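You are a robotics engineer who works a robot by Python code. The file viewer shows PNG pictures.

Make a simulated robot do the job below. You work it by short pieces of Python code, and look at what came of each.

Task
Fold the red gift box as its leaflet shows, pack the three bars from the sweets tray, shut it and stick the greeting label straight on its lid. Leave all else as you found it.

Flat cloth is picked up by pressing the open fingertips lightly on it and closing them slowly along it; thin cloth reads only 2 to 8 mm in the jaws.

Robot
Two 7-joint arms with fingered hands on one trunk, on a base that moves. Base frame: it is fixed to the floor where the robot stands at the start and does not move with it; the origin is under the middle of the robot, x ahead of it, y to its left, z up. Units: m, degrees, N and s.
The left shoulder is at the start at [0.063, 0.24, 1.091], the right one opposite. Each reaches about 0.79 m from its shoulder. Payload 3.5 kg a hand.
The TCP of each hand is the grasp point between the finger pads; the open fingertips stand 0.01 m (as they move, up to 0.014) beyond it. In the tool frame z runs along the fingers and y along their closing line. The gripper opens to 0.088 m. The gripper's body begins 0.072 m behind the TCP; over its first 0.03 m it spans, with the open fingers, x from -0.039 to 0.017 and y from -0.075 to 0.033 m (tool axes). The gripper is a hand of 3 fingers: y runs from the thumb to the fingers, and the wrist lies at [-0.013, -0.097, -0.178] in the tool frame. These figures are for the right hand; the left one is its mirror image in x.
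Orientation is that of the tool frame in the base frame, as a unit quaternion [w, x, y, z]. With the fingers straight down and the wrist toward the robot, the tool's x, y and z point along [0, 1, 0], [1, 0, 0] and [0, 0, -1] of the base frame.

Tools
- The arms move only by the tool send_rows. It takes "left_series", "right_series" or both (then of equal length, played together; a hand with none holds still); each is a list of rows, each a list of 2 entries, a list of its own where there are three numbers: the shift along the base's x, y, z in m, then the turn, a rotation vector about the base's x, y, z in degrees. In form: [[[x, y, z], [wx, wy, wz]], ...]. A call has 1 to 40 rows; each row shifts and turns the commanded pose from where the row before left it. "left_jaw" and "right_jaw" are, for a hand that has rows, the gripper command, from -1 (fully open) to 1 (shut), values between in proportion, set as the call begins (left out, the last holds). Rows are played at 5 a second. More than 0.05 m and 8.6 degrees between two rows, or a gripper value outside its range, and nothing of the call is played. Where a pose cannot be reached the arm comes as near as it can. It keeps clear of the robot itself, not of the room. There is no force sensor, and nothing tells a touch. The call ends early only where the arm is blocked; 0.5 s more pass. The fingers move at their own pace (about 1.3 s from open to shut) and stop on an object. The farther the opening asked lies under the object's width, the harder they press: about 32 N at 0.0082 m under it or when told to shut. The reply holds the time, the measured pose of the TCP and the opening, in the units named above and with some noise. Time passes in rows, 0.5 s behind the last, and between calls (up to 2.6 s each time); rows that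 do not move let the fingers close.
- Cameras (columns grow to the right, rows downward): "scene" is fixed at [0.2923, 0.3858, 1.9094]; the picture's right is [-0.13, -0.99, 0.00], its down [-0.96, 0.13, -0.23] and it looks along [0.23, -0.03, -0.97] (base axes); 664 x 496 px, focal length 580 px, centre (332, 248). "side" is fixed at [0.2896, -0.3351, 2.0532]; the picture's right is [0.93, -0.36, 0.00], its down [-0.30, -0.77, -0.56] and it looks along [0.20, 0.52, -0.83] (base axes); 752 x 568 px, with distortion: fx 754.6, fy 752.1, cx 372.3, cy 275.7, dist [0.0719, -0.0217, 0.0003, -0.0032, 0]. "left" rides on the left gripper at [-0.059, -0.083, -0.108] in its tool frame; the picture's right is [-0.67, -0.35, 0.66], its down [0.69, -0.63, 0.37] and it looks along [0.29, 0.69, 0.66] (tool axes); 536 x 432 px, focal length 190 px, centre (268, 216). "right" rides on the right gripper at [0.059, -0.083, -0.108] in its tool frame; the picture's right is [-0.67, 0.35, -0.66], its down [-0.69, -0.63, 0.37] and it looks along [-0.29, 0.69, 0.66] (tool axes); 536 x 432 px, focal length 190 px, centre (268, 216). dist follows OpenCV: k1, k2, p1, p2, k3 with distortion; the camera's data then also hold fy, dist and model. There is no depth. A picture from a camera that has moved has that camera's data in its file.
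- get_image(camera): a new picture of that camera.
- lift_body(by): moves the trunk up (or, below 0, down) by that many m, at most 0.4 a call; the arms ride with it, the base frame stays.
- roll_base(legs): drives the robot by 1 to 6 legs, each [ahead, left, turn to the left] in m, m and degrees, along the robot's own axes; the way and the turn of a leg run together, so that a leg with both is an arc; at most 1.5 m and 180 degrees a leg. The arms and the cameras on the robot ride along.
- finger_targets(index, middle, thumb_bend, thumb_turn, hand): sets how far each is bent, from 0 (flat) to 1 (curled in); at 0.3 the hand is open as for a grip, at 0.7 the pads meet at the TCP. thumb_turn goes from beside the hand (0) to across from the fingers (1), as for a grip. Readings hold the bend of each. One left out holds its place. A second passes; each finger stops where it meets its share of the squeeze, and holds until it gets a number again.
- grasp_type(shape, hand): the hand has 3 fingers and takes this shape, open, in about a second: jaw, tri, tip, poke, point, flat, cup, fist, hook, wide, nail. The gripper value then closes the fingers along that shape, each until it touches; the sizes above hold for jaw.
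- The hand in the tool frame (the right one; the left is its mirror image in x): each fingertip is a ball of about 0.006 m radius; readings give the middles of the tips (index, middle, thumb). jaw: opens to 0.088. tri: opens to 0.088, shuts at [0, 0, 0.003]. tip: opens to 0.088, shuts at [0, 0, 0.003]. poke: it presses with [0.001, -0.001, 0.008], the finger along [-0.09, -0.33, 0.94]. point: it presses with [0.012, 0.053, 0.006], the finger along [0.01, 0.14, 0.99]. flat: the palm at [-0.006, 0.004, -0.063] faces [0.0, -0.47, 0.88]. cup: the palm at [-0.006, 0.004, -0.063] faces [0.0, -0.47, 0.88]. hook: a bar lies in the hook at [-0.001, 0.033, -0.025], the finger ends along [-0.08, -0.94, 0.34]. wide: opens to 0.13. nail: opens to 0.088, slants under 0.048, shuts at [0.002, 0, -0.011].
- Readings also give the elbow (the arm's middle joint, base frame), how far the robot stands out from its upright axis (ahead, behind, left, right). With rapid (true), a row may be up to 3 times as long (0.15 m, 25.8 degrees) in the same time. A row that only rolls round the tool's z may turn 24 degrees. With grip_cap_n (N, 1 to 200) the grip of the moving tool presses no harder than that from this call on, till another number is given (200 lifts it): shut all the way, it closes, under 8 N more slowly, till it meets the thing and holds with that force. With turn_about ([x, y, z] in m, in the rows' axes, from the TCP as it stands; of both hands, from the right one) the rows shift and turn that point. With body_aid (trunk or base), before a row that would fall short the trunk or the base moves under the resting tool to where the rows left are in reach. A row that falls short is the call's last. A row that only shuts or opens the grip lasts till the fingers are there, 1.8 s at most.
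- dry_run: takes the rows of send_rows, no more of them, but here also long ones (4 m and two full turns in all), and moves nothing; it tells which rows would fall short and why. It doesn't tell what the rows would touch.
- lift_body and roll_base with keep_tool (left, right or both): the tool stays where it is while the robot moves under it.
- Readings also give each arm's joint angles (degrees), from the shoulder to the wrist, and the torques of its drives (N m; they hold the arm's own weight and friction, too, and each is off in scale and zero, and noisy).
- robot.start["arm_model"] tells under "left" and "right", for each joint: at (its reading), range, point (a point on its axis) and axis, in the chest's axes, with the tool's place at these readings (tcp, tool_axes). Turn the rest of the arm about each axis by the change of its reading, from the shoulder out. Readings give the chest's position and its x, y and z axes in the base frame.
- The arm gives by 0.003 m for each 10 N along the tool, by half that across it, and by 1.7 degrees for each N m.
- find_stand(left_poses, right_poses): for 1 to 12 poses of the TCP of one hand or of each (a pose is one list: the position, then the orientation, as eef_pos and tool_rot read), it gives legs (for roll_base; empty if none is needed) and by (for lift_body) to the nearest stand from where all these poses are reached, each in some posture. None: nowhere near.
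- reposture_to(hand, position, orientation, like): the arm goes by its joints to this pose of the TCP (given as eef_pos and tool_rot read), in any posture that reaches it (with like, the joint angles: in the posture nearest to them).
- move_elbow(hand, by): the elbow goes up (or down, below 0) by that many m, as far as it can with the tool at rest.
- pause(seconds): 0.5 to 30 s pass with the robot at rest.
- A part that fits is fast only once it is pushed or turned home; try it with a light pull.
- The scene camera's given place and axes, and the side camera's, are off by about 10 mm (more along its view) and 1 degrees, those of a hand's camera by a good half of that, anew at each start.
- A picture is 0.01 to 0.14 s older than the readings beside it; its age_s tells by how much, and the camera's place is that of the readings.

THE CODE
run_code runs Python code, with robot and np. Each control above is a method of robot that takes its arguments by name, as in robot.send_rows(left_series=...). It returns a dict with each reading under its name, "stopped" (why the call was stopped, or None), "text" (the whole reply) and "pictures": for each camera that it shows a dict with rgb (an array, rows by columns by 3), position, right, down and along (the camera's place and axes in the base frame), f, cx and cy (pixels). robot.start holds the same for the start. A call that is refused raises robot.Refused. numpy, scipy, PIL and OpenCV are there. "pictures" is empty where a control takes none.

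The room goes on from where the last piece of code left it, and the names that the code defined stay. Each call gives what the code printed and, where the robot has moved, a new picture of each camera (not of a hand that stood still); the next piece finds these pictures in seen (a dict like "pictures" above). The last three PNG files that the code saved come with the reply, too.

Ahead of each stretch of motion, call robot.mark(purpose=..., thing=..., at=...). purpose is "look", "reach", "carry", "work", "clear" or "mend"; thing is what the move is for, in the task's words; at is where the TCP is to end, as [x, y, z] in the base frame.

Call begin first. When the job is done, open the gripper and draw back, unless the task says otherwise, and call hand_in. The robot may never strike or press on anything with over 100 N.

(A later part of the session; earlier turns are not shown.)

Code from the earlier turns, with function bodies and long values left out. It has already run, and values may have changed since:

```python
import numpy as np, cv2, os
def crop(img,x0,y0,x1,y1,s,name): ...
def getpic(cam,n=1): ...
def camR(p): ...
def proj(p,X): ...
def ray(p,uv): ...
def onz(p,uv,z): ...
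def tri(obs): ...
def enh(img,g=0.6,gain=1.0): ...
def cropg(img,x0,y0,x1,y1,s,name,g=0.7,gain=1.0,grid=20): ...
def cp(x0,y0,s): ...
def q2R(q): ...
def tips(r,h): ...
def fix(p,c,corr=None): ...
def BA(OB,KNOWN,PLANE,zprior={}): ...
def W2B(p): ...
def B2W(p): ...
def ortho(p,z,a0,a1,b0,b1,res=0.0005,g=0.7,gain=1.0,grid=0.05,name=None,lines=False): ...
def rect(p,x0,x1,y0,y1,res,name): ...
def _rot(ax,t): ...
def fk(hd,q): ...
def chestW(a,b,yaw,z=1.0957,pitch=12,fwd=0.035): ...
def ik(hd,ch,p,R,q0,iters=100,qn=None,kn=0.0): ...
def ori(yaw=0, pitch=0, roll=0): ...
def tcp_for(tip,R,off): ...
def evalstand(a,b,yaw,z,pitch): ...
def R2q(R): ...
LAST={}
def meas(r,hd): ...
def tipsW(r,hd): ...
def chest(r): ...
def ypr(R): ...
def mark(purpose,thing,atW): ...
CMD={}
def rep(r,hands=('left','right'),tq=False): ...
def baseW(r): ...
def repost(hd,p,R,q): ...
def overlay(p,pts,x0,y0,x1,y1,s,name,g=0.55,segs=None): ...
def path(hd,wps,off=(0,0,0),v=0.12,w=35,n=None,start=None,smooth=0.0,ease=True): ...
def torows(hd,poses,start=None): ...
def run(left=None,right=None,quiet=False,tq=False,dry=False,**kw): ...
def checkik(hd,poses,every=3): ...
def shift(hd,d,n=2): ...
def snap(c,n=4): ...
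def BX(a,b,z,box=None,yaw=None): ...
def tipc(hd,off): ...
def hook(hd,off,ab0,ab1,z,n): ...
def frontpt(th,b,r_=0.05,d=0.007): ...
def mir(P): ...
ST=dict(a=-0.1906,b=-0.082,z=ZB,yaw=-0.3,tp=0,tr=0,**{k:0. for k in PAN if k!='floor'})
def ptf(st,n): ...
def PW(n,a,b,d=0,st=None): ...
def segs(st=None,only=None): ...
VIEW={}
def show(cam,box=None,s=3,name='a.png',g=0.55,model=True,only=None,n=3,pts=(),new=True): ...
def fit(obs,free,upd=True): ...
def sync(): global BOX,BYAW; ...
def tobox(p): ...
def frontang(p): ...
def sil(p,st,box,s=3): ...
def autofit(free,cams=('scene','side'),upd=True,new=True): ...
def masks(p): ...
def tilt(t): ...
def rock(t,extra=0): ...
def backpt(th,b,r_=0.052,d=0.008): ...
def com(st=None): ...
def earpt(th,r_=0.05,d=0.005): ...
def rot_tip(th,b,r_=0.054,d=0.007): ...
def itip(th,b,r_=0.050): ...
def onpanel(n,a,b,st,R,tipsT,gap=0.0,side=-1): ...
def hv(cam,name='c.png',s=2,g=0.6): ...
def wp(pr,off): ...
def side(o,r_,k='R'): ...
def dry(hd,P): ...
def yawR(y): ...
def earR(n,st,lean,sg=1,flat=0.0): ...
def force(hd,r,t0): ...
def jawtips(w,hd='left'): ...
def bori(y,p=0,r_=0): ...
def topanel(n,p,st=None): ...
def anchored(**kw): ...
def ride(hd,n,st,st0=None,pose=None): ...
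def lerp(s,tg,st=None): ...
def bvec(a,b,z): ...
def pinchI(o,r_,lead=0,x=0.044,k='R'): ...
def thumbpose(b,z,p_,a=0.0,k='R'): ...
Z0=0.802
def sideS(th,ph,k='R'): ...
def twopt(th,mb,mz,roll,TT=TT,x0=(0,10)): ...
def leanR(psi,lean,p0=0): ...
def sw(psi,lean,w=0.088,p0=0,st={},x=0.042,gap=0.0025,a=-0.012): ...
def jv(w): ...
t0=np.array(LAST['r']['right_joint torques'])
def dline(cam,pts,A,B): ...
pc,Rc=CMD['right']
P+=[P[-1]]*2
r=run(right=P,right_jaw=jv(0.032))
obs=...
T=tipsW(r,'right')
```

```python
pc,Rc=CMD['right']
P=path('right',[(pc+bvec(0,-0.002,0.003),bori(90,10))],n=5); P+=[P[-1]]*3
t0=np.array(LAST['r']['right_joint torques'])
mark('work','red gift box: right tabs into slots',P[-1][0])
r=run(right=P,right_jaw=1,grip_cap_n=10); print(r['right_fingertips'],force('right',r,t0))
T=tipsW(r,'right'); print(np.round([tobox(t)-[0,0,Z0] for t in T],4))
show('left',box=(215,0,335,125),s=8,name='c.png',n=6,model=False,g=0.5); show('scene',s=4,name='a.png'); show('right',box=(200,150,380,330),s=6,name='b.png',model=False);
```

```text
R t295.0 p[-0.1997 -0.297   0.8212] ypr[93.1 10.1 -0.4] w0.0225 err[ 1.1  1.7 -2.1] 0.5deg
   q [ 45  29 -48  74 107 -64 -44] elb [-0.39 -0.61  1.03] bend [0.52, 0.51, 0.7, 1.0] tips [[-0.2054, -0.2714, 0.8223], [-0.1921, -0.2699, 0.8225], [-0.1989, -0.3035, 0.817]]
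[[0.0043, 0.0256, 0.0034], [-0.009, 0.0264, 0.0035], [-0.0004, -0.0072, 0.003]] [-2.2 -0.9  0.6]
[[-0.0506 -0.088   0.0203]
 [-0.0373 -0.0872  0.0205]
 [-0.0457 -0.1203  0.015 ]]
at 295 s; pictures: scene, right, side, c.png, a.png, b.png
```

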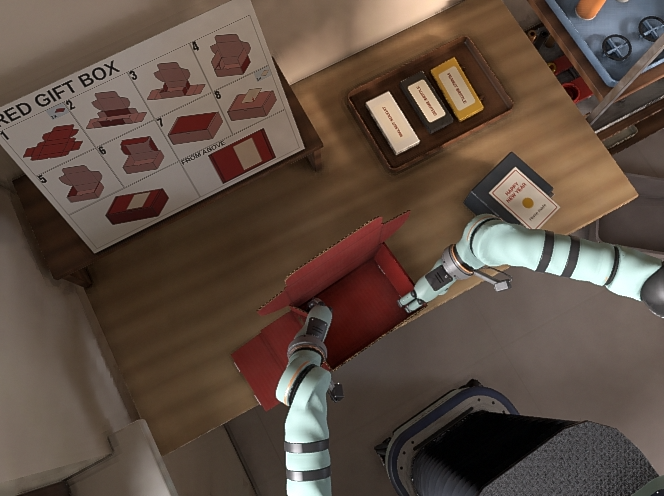

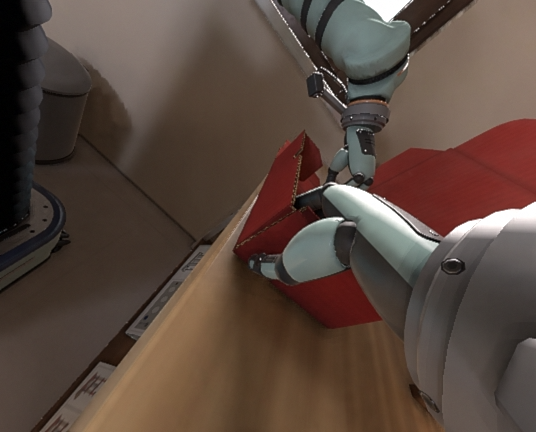

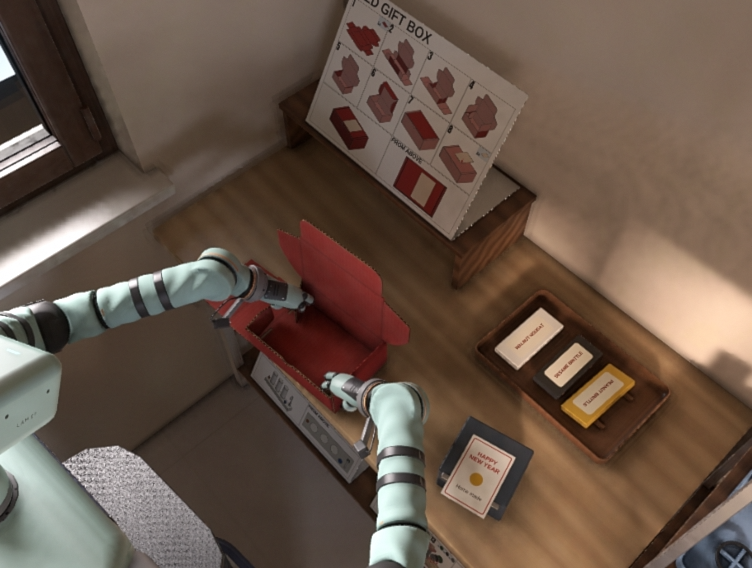

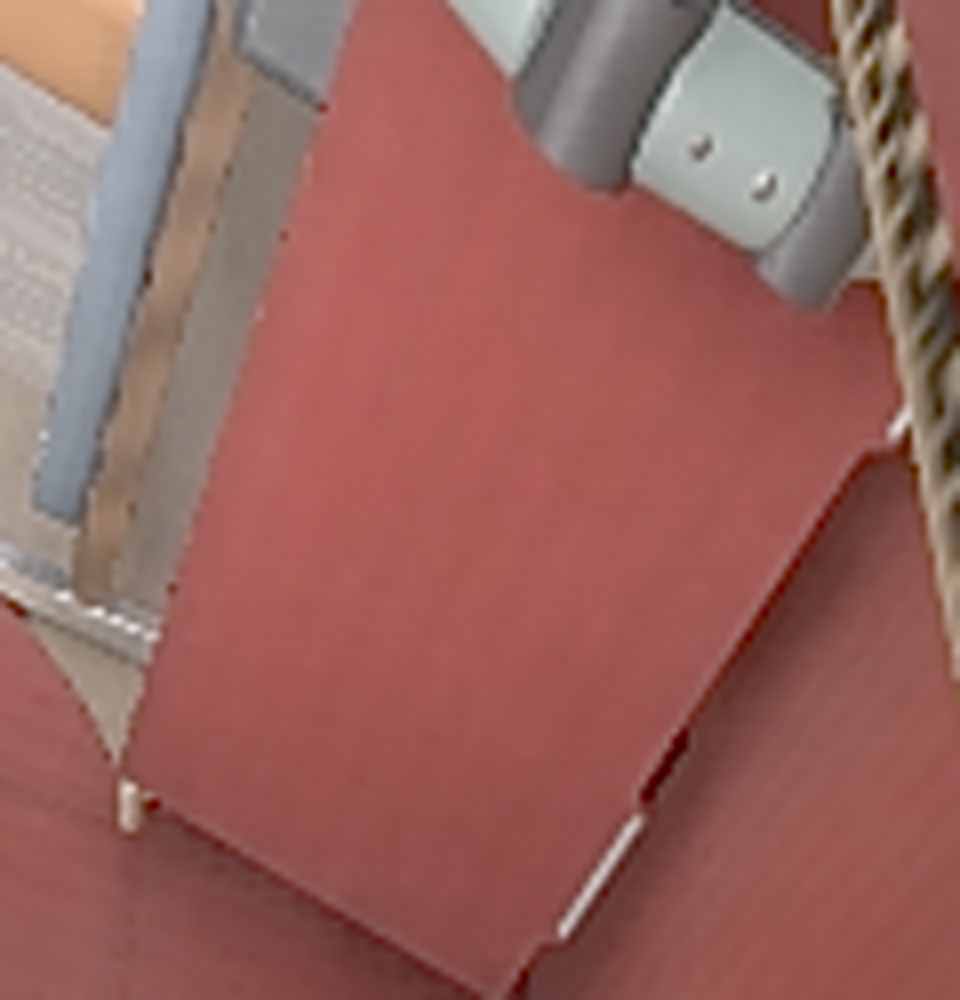

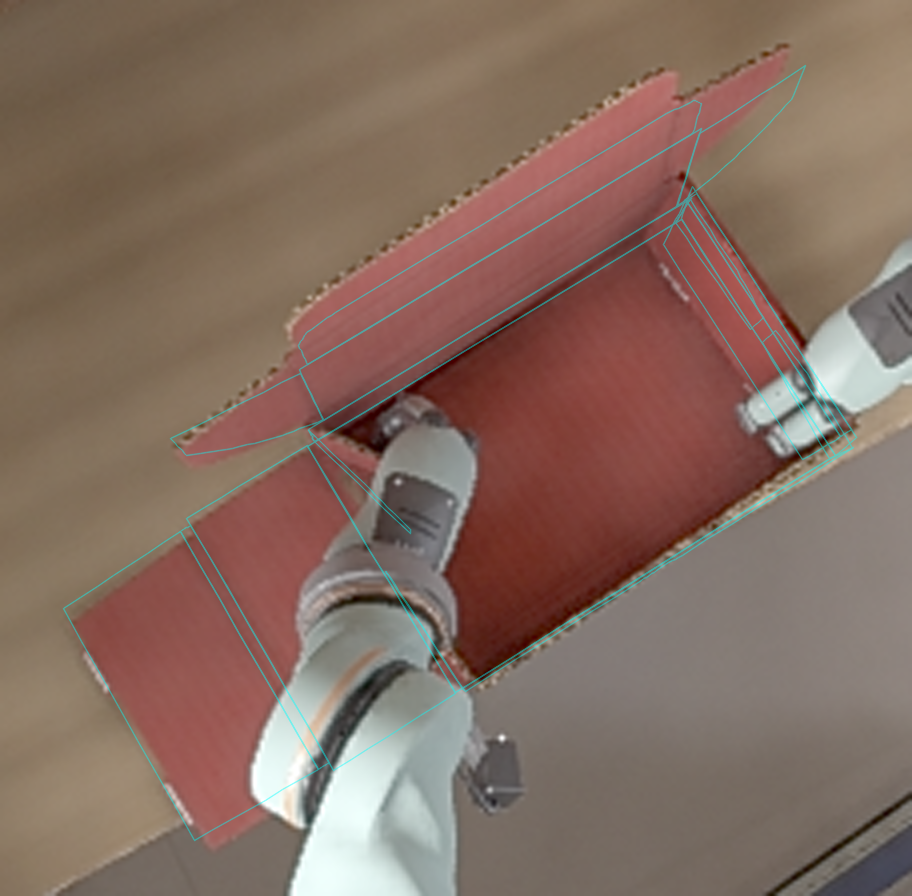

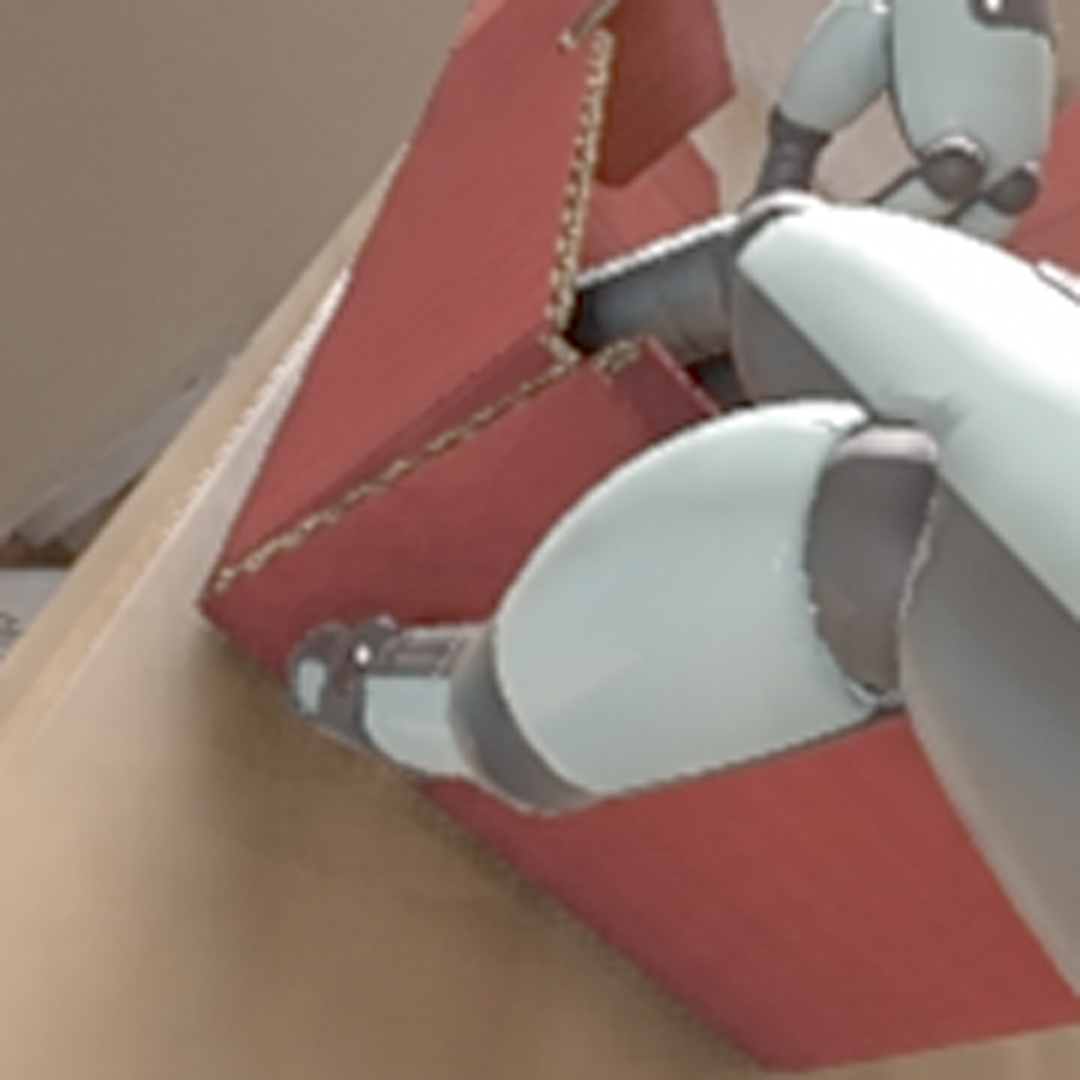

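```python
pc,Rc=CMD['right']
P=path('right',[(pc+bvec(0,-0.002,0.0),bori(91,9))],n=2); P+=[P[-1]]*4
P+=path('right',[(pc+bvec(0,-0.003,-0.006),bori(91,3))],n=4,start=P[-1])
r=run(right=P,right_jaw=1,grip_cap_n=25); print(r['right_fingertips'],force('right',r,t0))
T=tipsW(r,'right'); print(np.round([tobox(t)-[0,0,Z0] for t in T],4))
show('left',box=(215,10,335,135),s=8,name='c.png',n=6,model=False,g=0.5); show('scene',s=4,name='a.png'); show('right',box=(200,150,380,330),s=6,name='b.png',model=False);
```

```text
R t297.5 p[-0.1992 -0.3008  0.8172] ypr[93.8  3.4 -0.2] w0.0139 err[ 1.3  0.9 -0.1] 0.4deg
   q [ 48  29 -52  74 102 -66 -37] elb [-0.38 -0.61  1.04] bend [0.61, 0.6, 0.73, 1.0] tips [[-0.206, -0.2849, 0.815], [-0.1903, -0.2819, 0.8161], [-0.2, -0.2991, 0.8174]]
[[0.0057, 0.0161, 0.0031], [-0.0101, 0.0182, 0.0022], [0.0007, 0.0017, -0.0001]] [-0.7  1.2 -4. ]
[[-0.0519 -0.1015  0.013 ]
 [-0.0361 -0.0992  0.0141]
 [-0.0467 -0.1159  0.0154]]
at 297 s; pictures: scene, right, side, c.png, a.png, b.png
```

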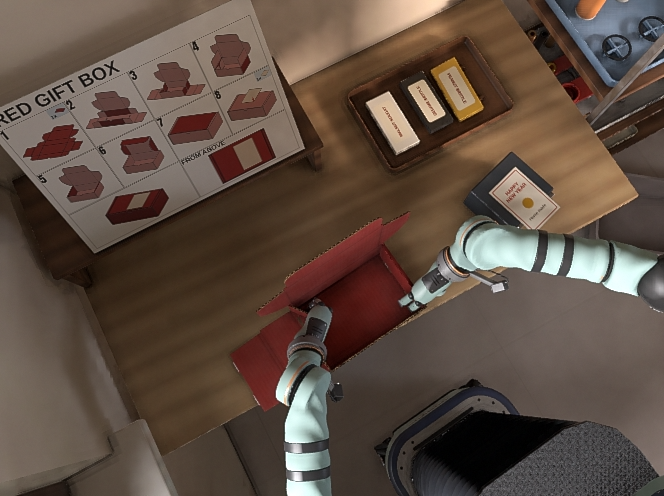

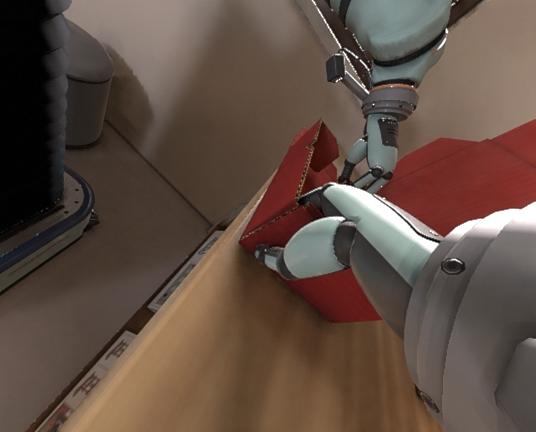

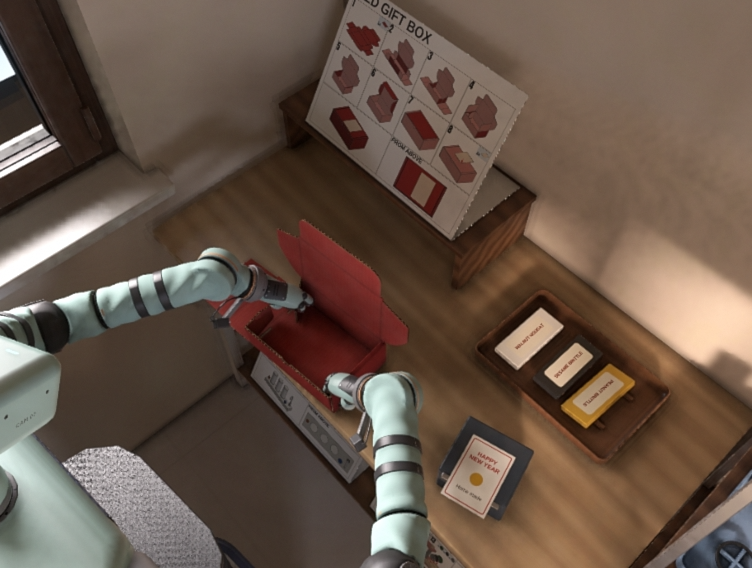

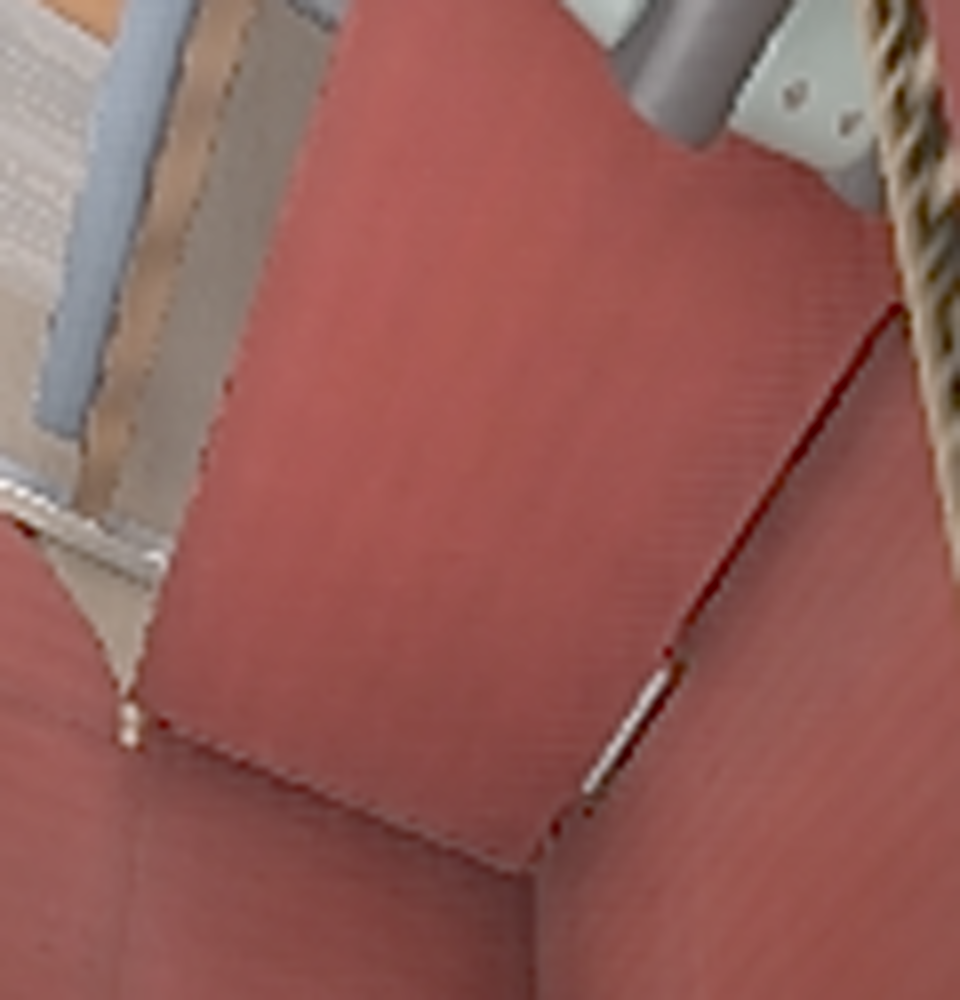

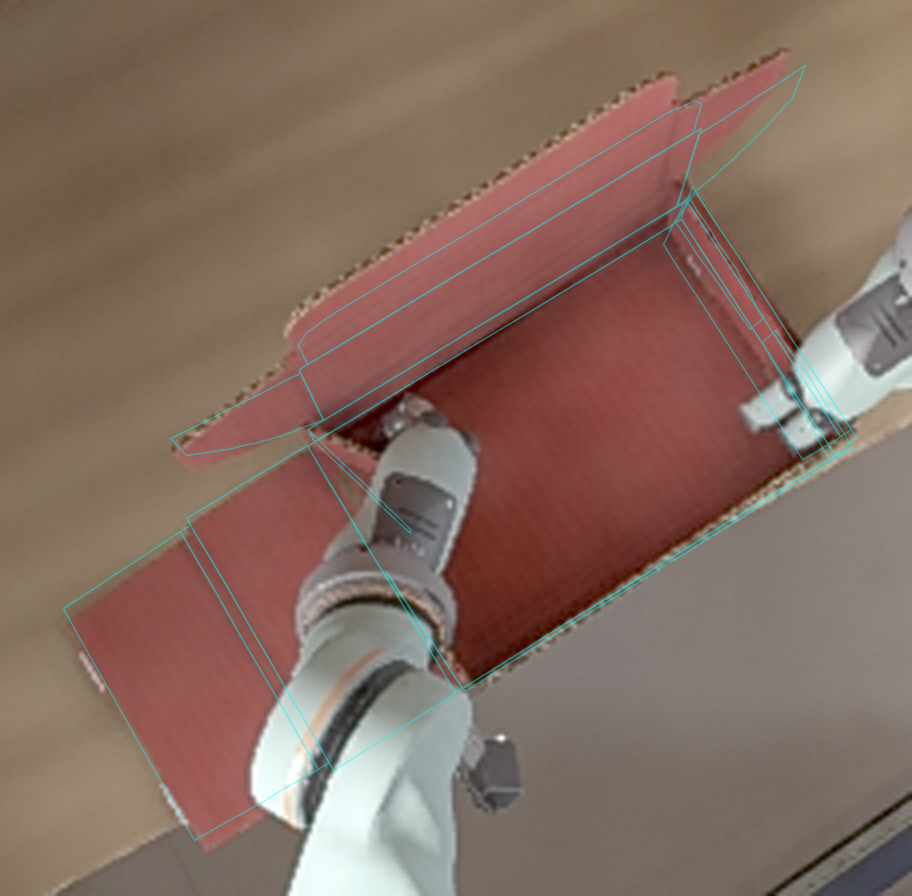

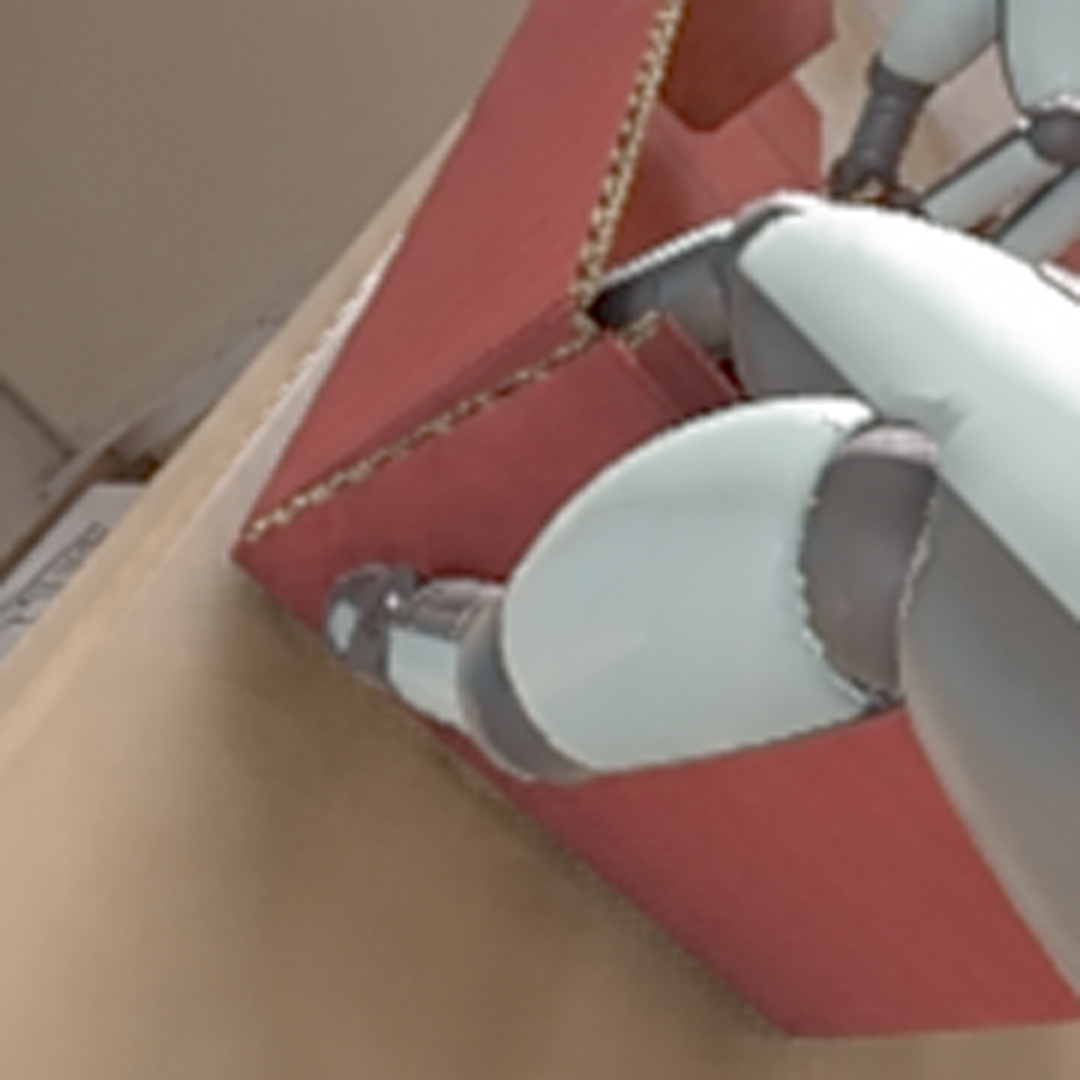

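```python
P=shift('right',[0,0,-0.007],3); P+=[P[-1]]
r=run(right=P,grip_cap_n=15); print(r['right_fingertips'],force('right',r,t0))
T=tipsW(r,'right'); print(np.round([tobox(t)-[0,0,Z0] for t in T],4))
show('left',box=(215,10,335,135),s=8,name='c.png',n=6,model=False,g=0.5); show('right',box=(260,170,350,260),s=11,name='b.png',model=False,n=6);
```

```text
R t298.7 p[-0.1998 -0.3011  0.8149] ypr[93.6  3.7 -0.3] w0.0150 err[0.7 0.6 4.6] 0.8deg
   q [ 48  28 -52  73 103 -66 -38] elb [-0.38 -0.61  1.04] bend [0.6, 0.6, 0.74, 1.0] tips [[-0.2053, -0.2838, 0.8149], [-0.1925, -0.2816, 0.8153], [-0.2005, -0.3005, 0.8151]]
[[0.0043, 0.0175, 0.0011], [-0.0086, 0.0189, 0.0009], [0.0006, 0.0006, -0.0002]] [  1.8   4.2 -12.6]
[[-0.0511 -0.1004  0.0129]
 [-0.0382 -0.0989  0.0133]
 [-0.0472 -0.1173  0.0131]]
at 299 s; pictures: scene, right, side, c.png, b.png
```

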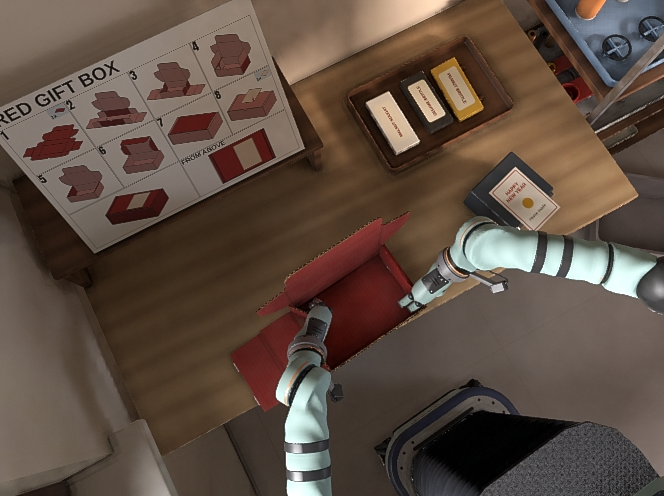

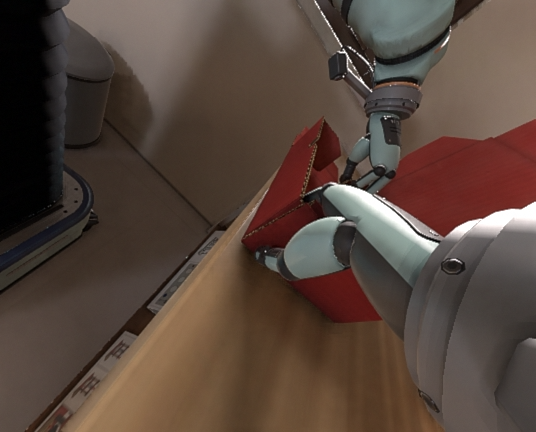

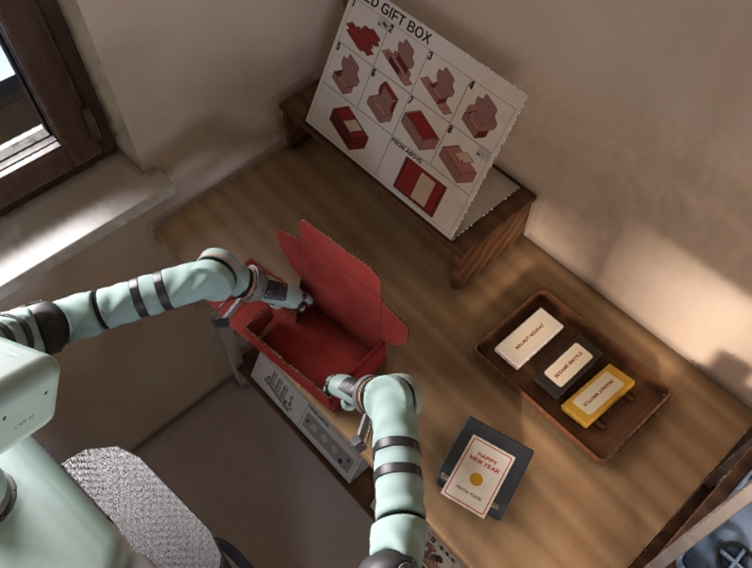

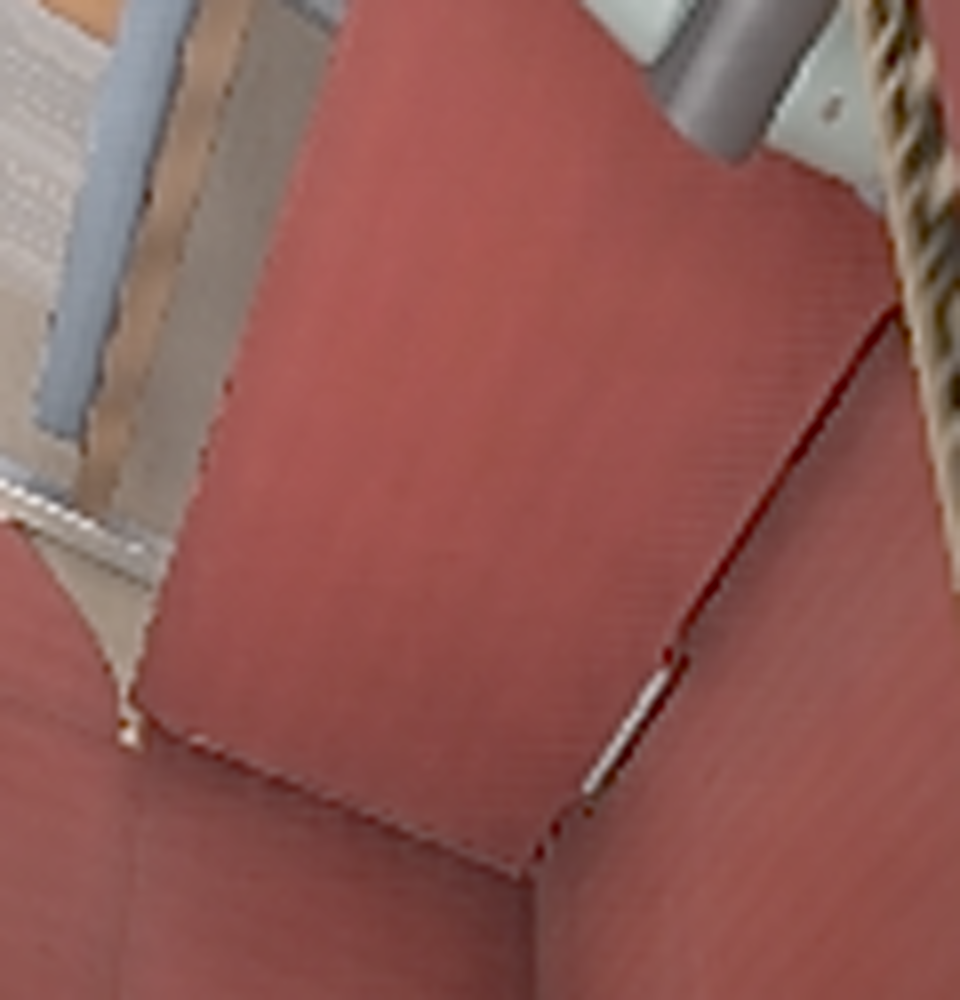

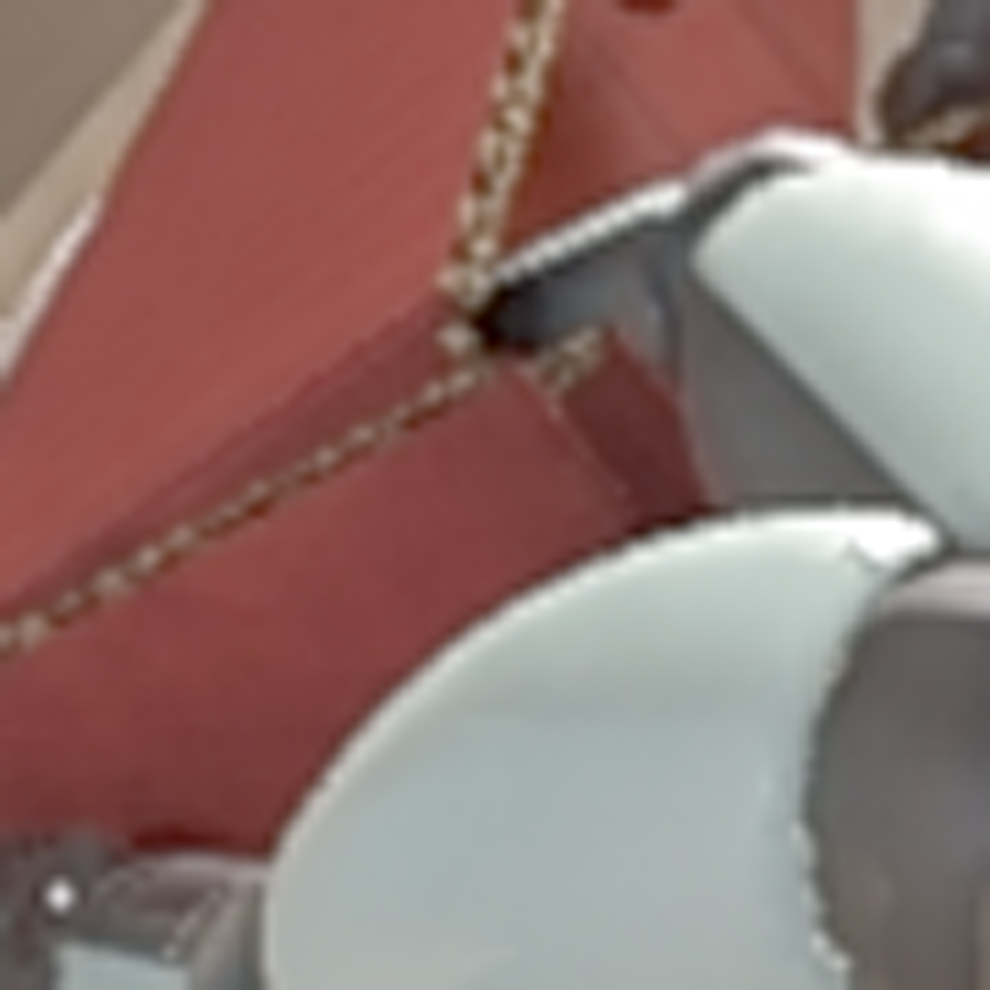

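```python
show('scene',s=4,name='a.png',n=4); show('side',s=4,name='b.png',n=4); show('left',box=(0,0,536,432),s=2,name='c.png',n=6,g=0.5);
```

```text
at 299 s; pictures: a.png, b.png, c.png
```

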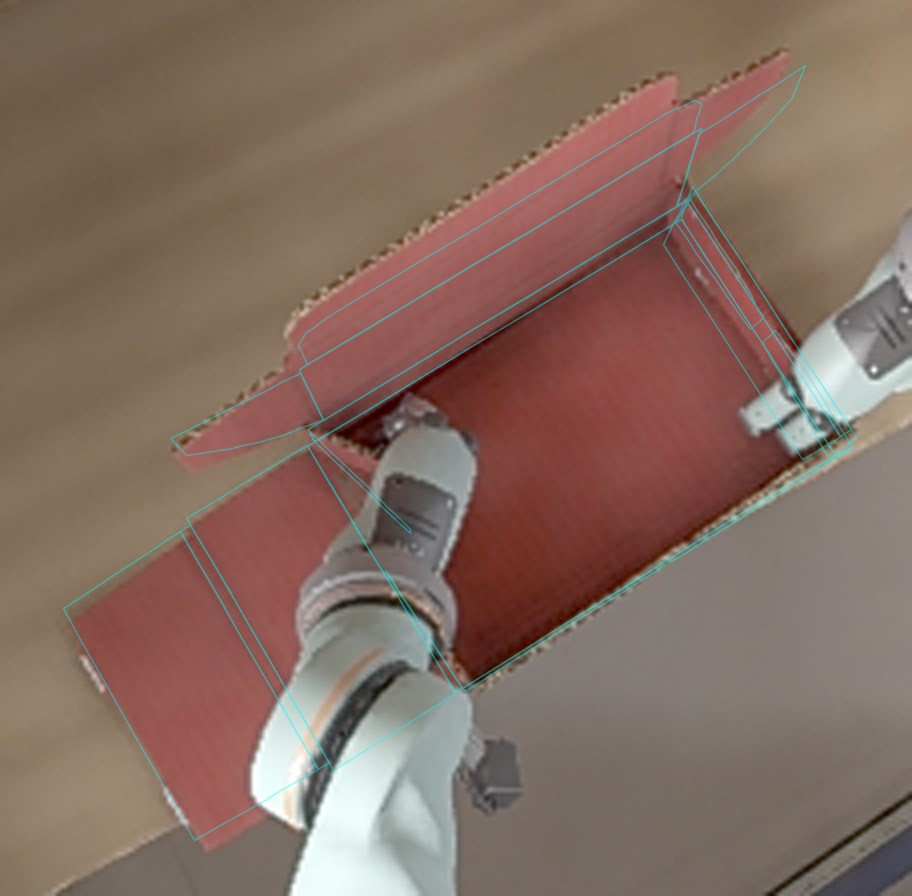

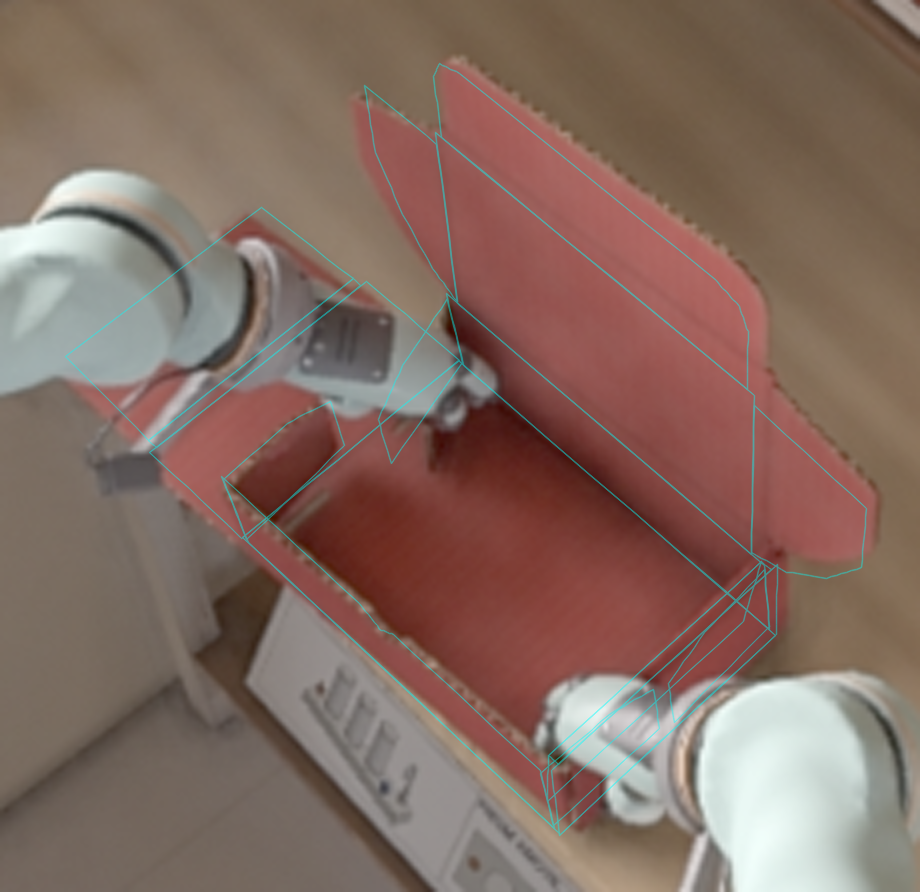

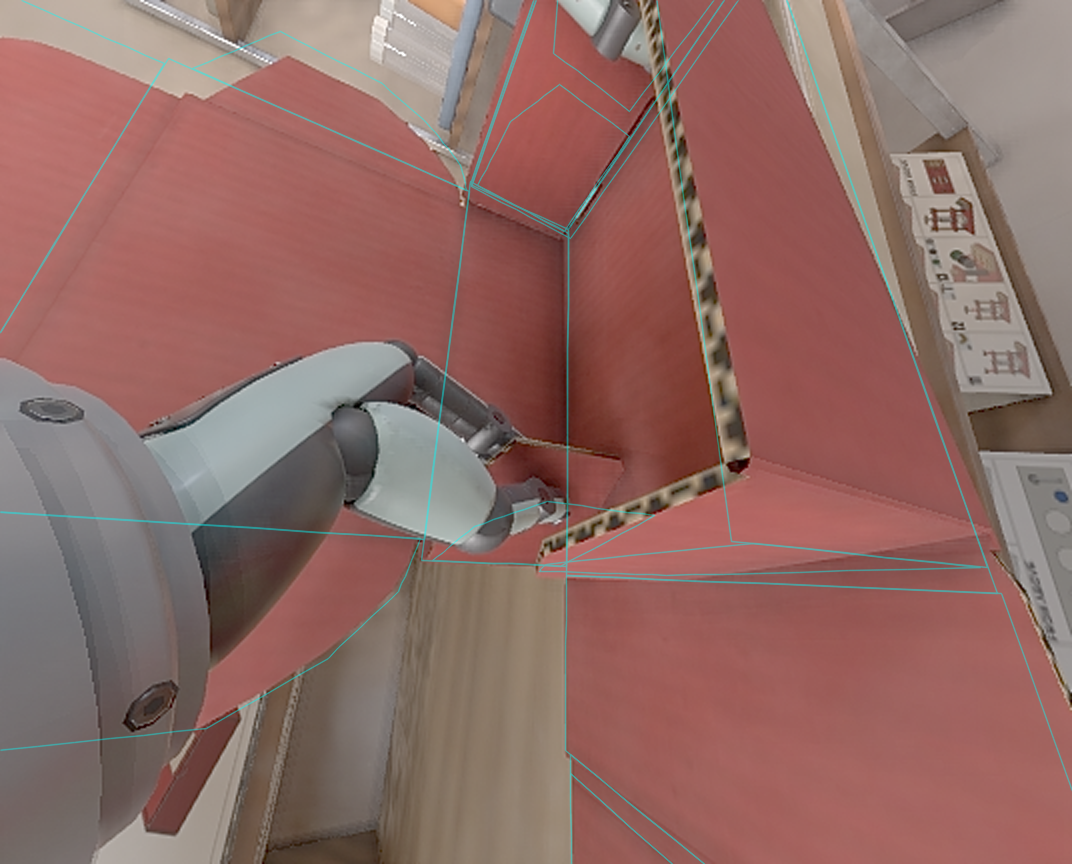

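```python
obs=[('scene',(70,622),'IL',0.0633,0.2495),('scene',(206,849),'IL',-0.0633,0.2495),('scene',(680,178),'OR',0.07,-0.177),('scene',(175,447),'DL',0.246,0.157),('scene',(788,48),'DR',0.246,-0.157),
('side',(353,98),'DL',0.246,0.157),('side',(877,488),'DR',0.246,-0.157),('side',(226,483),'F',-0.137,0.105),('side',(580,830),'floor',-0.0695,-0.109),('side',(787,620),'floor',0.0695,-0.109),
('left',(182,97),'lid',0.2735,-0.097),('left',(463,207),'lid',0.1385,-0.097),('left',(735,462),'F',-0.137,0.105),('left',(288,57),'DR',0.246,-0.157),('left',(420,540),'lid',0.1385,0.097)]
fit(obs,['a','b','yaw','F','B','lid','OR','DR','DL']); sync(); print(ST)
ST.update(SR=90,IR=90)
show('left',box=(215,55,325,135),s=10,name='b.png',new=False,g=0.5,only=['floor','IR','B','lid'],pts=[PW('floor',0.024,-0.102,0,ST),PW('floor',0.048,-0.102,0,ST)]);
show('left',box=(215,55,325,135),s=10,name='a.png',new=False,g=0.5,model=False)
p_,c_=VIEW['left']; X=PW('IR',0.066,-0.183,0,ST)
for d in ([1,0,0],[0,1,0],[0,0,1]): print(d,np.round((proj(p_,W2B(X+0.001*bvec(*d)))[0]-proj(p_,W2B(X))[0])*10,2))
```

```text
{'a': -0.1559, 'b': -0.184, 'yaw': 5.5, 'F': 86.7, 'B': 90.0, 'lid': -2.5, 'OR': 92.4, 'DR': 1.2, 'DL': 1.5} res [ 0.6  0.   1.9 -0.3 -0.6 -0.8  0.4  0.9  0.5 -1.2  0.1 -1.7  2.   0.5
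  0.6  0.9  0.8  0.1  0.1  0.8 -0.7  0.2 -0.1  0.2  0.2  0.6 -3.  -0.5
  1.  -0.7]
{'a': -0.15592860990394647, 'b': -0.18397529980936414, 'z': 0.802, 'yaw': 5.546268706530833, 'tp': 0, 'tr': 0, 'F': 86.66277042964197, 'B': 90.00274974678085, 'FL': 87.5536459918667, 'FR': 88, 'BL': 105, 'BR': 88, 'lid': -2.463479996581951, 'DL': 1.5416051630691483, 'DR': 1.2036893147376657, 'T': 0.0, 'OL': 0, 'SL': 0.0, 'IL': 0.0, 'OR': 92.42664482702784, 'SR': 90.0, 'IR': 82.17853995920589}
[1, 0, 0] [-2.41  7.02]
[0, 1, 0] [-0.68  5.76]
[0, 0, 1] [-8.1  -3.57]
at 299 s; pictures: b.png, a.png
```

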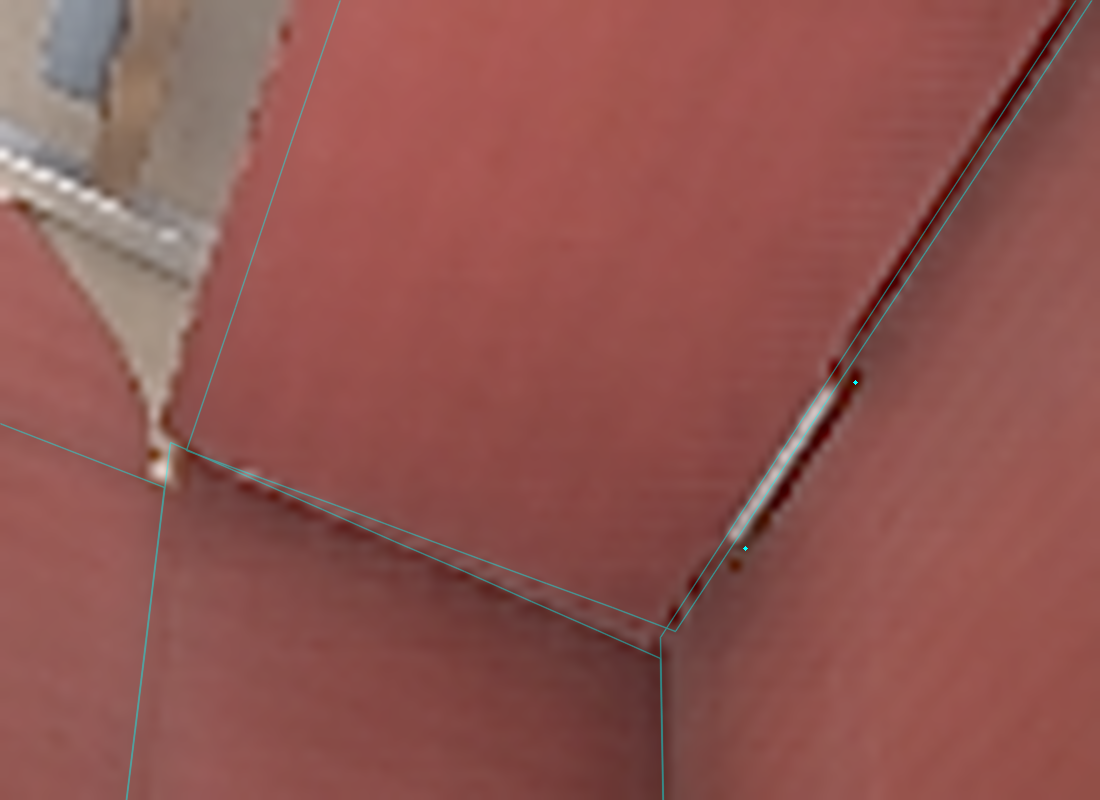

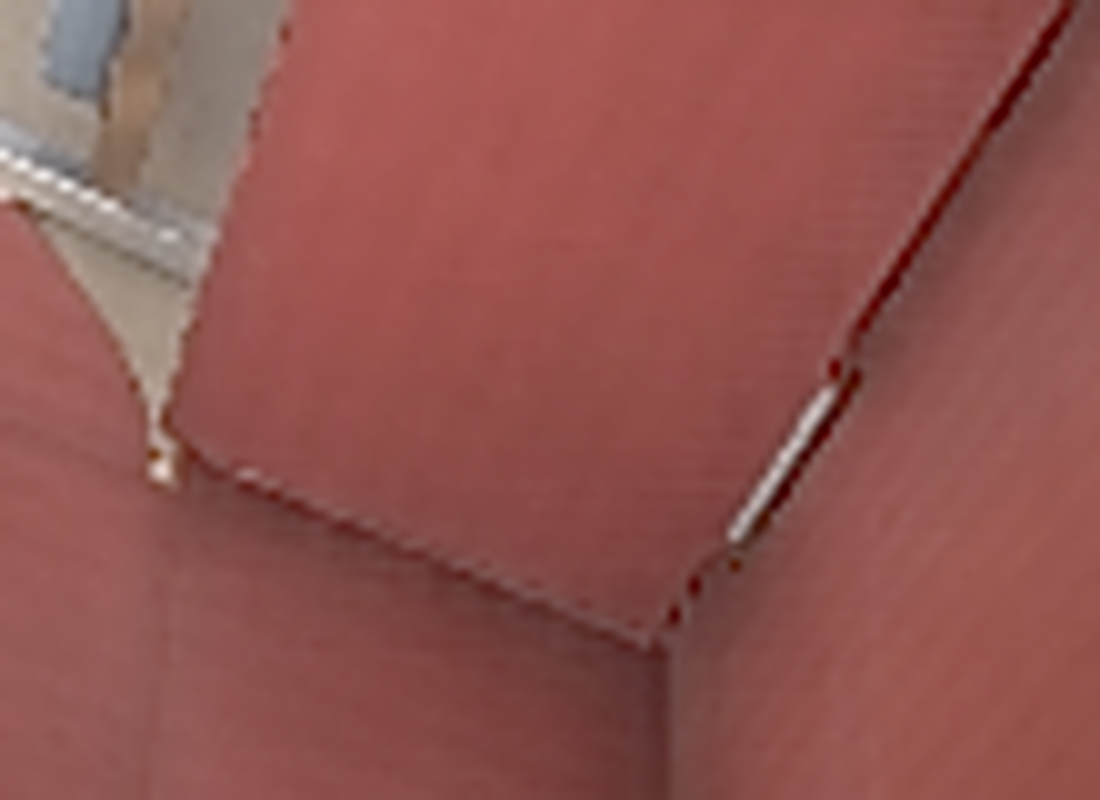

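```python
show('right',box=(295,185,335,225),s=24,name='a.png',model=False,n=8,g=0.5)
p_,c_=VIEW['right']; X=PW('OR',-0.066,-0.177,0,ST); print((proj(p_,W2B(X))[0]-[295,185])*24)
for d in ([1,0,0],[0,1,0],[0,0,1]): print(d,np.round((proj(p_,W2B(X+0.001*bvec(*d)))[0]-proj(p_,W2B(X))[0])*24,1))
show('scene',box=(0,60,310,260),s=4,name='b.png',model=False,n=10,g=0.7);
show('side',box=(290,0,535,245),s=4,name='c.png',model=False,n=10,g=0.7);
```

```text
[281.54656715 601.59490422]
[1, 0, 0] [23.2 25.4]
[0, 1, 0] [  5.  -22.8]
[0, 0, 1] [ 30.6 -16.1]
at 299 s; pictures: a.png, b.png, c.png
```

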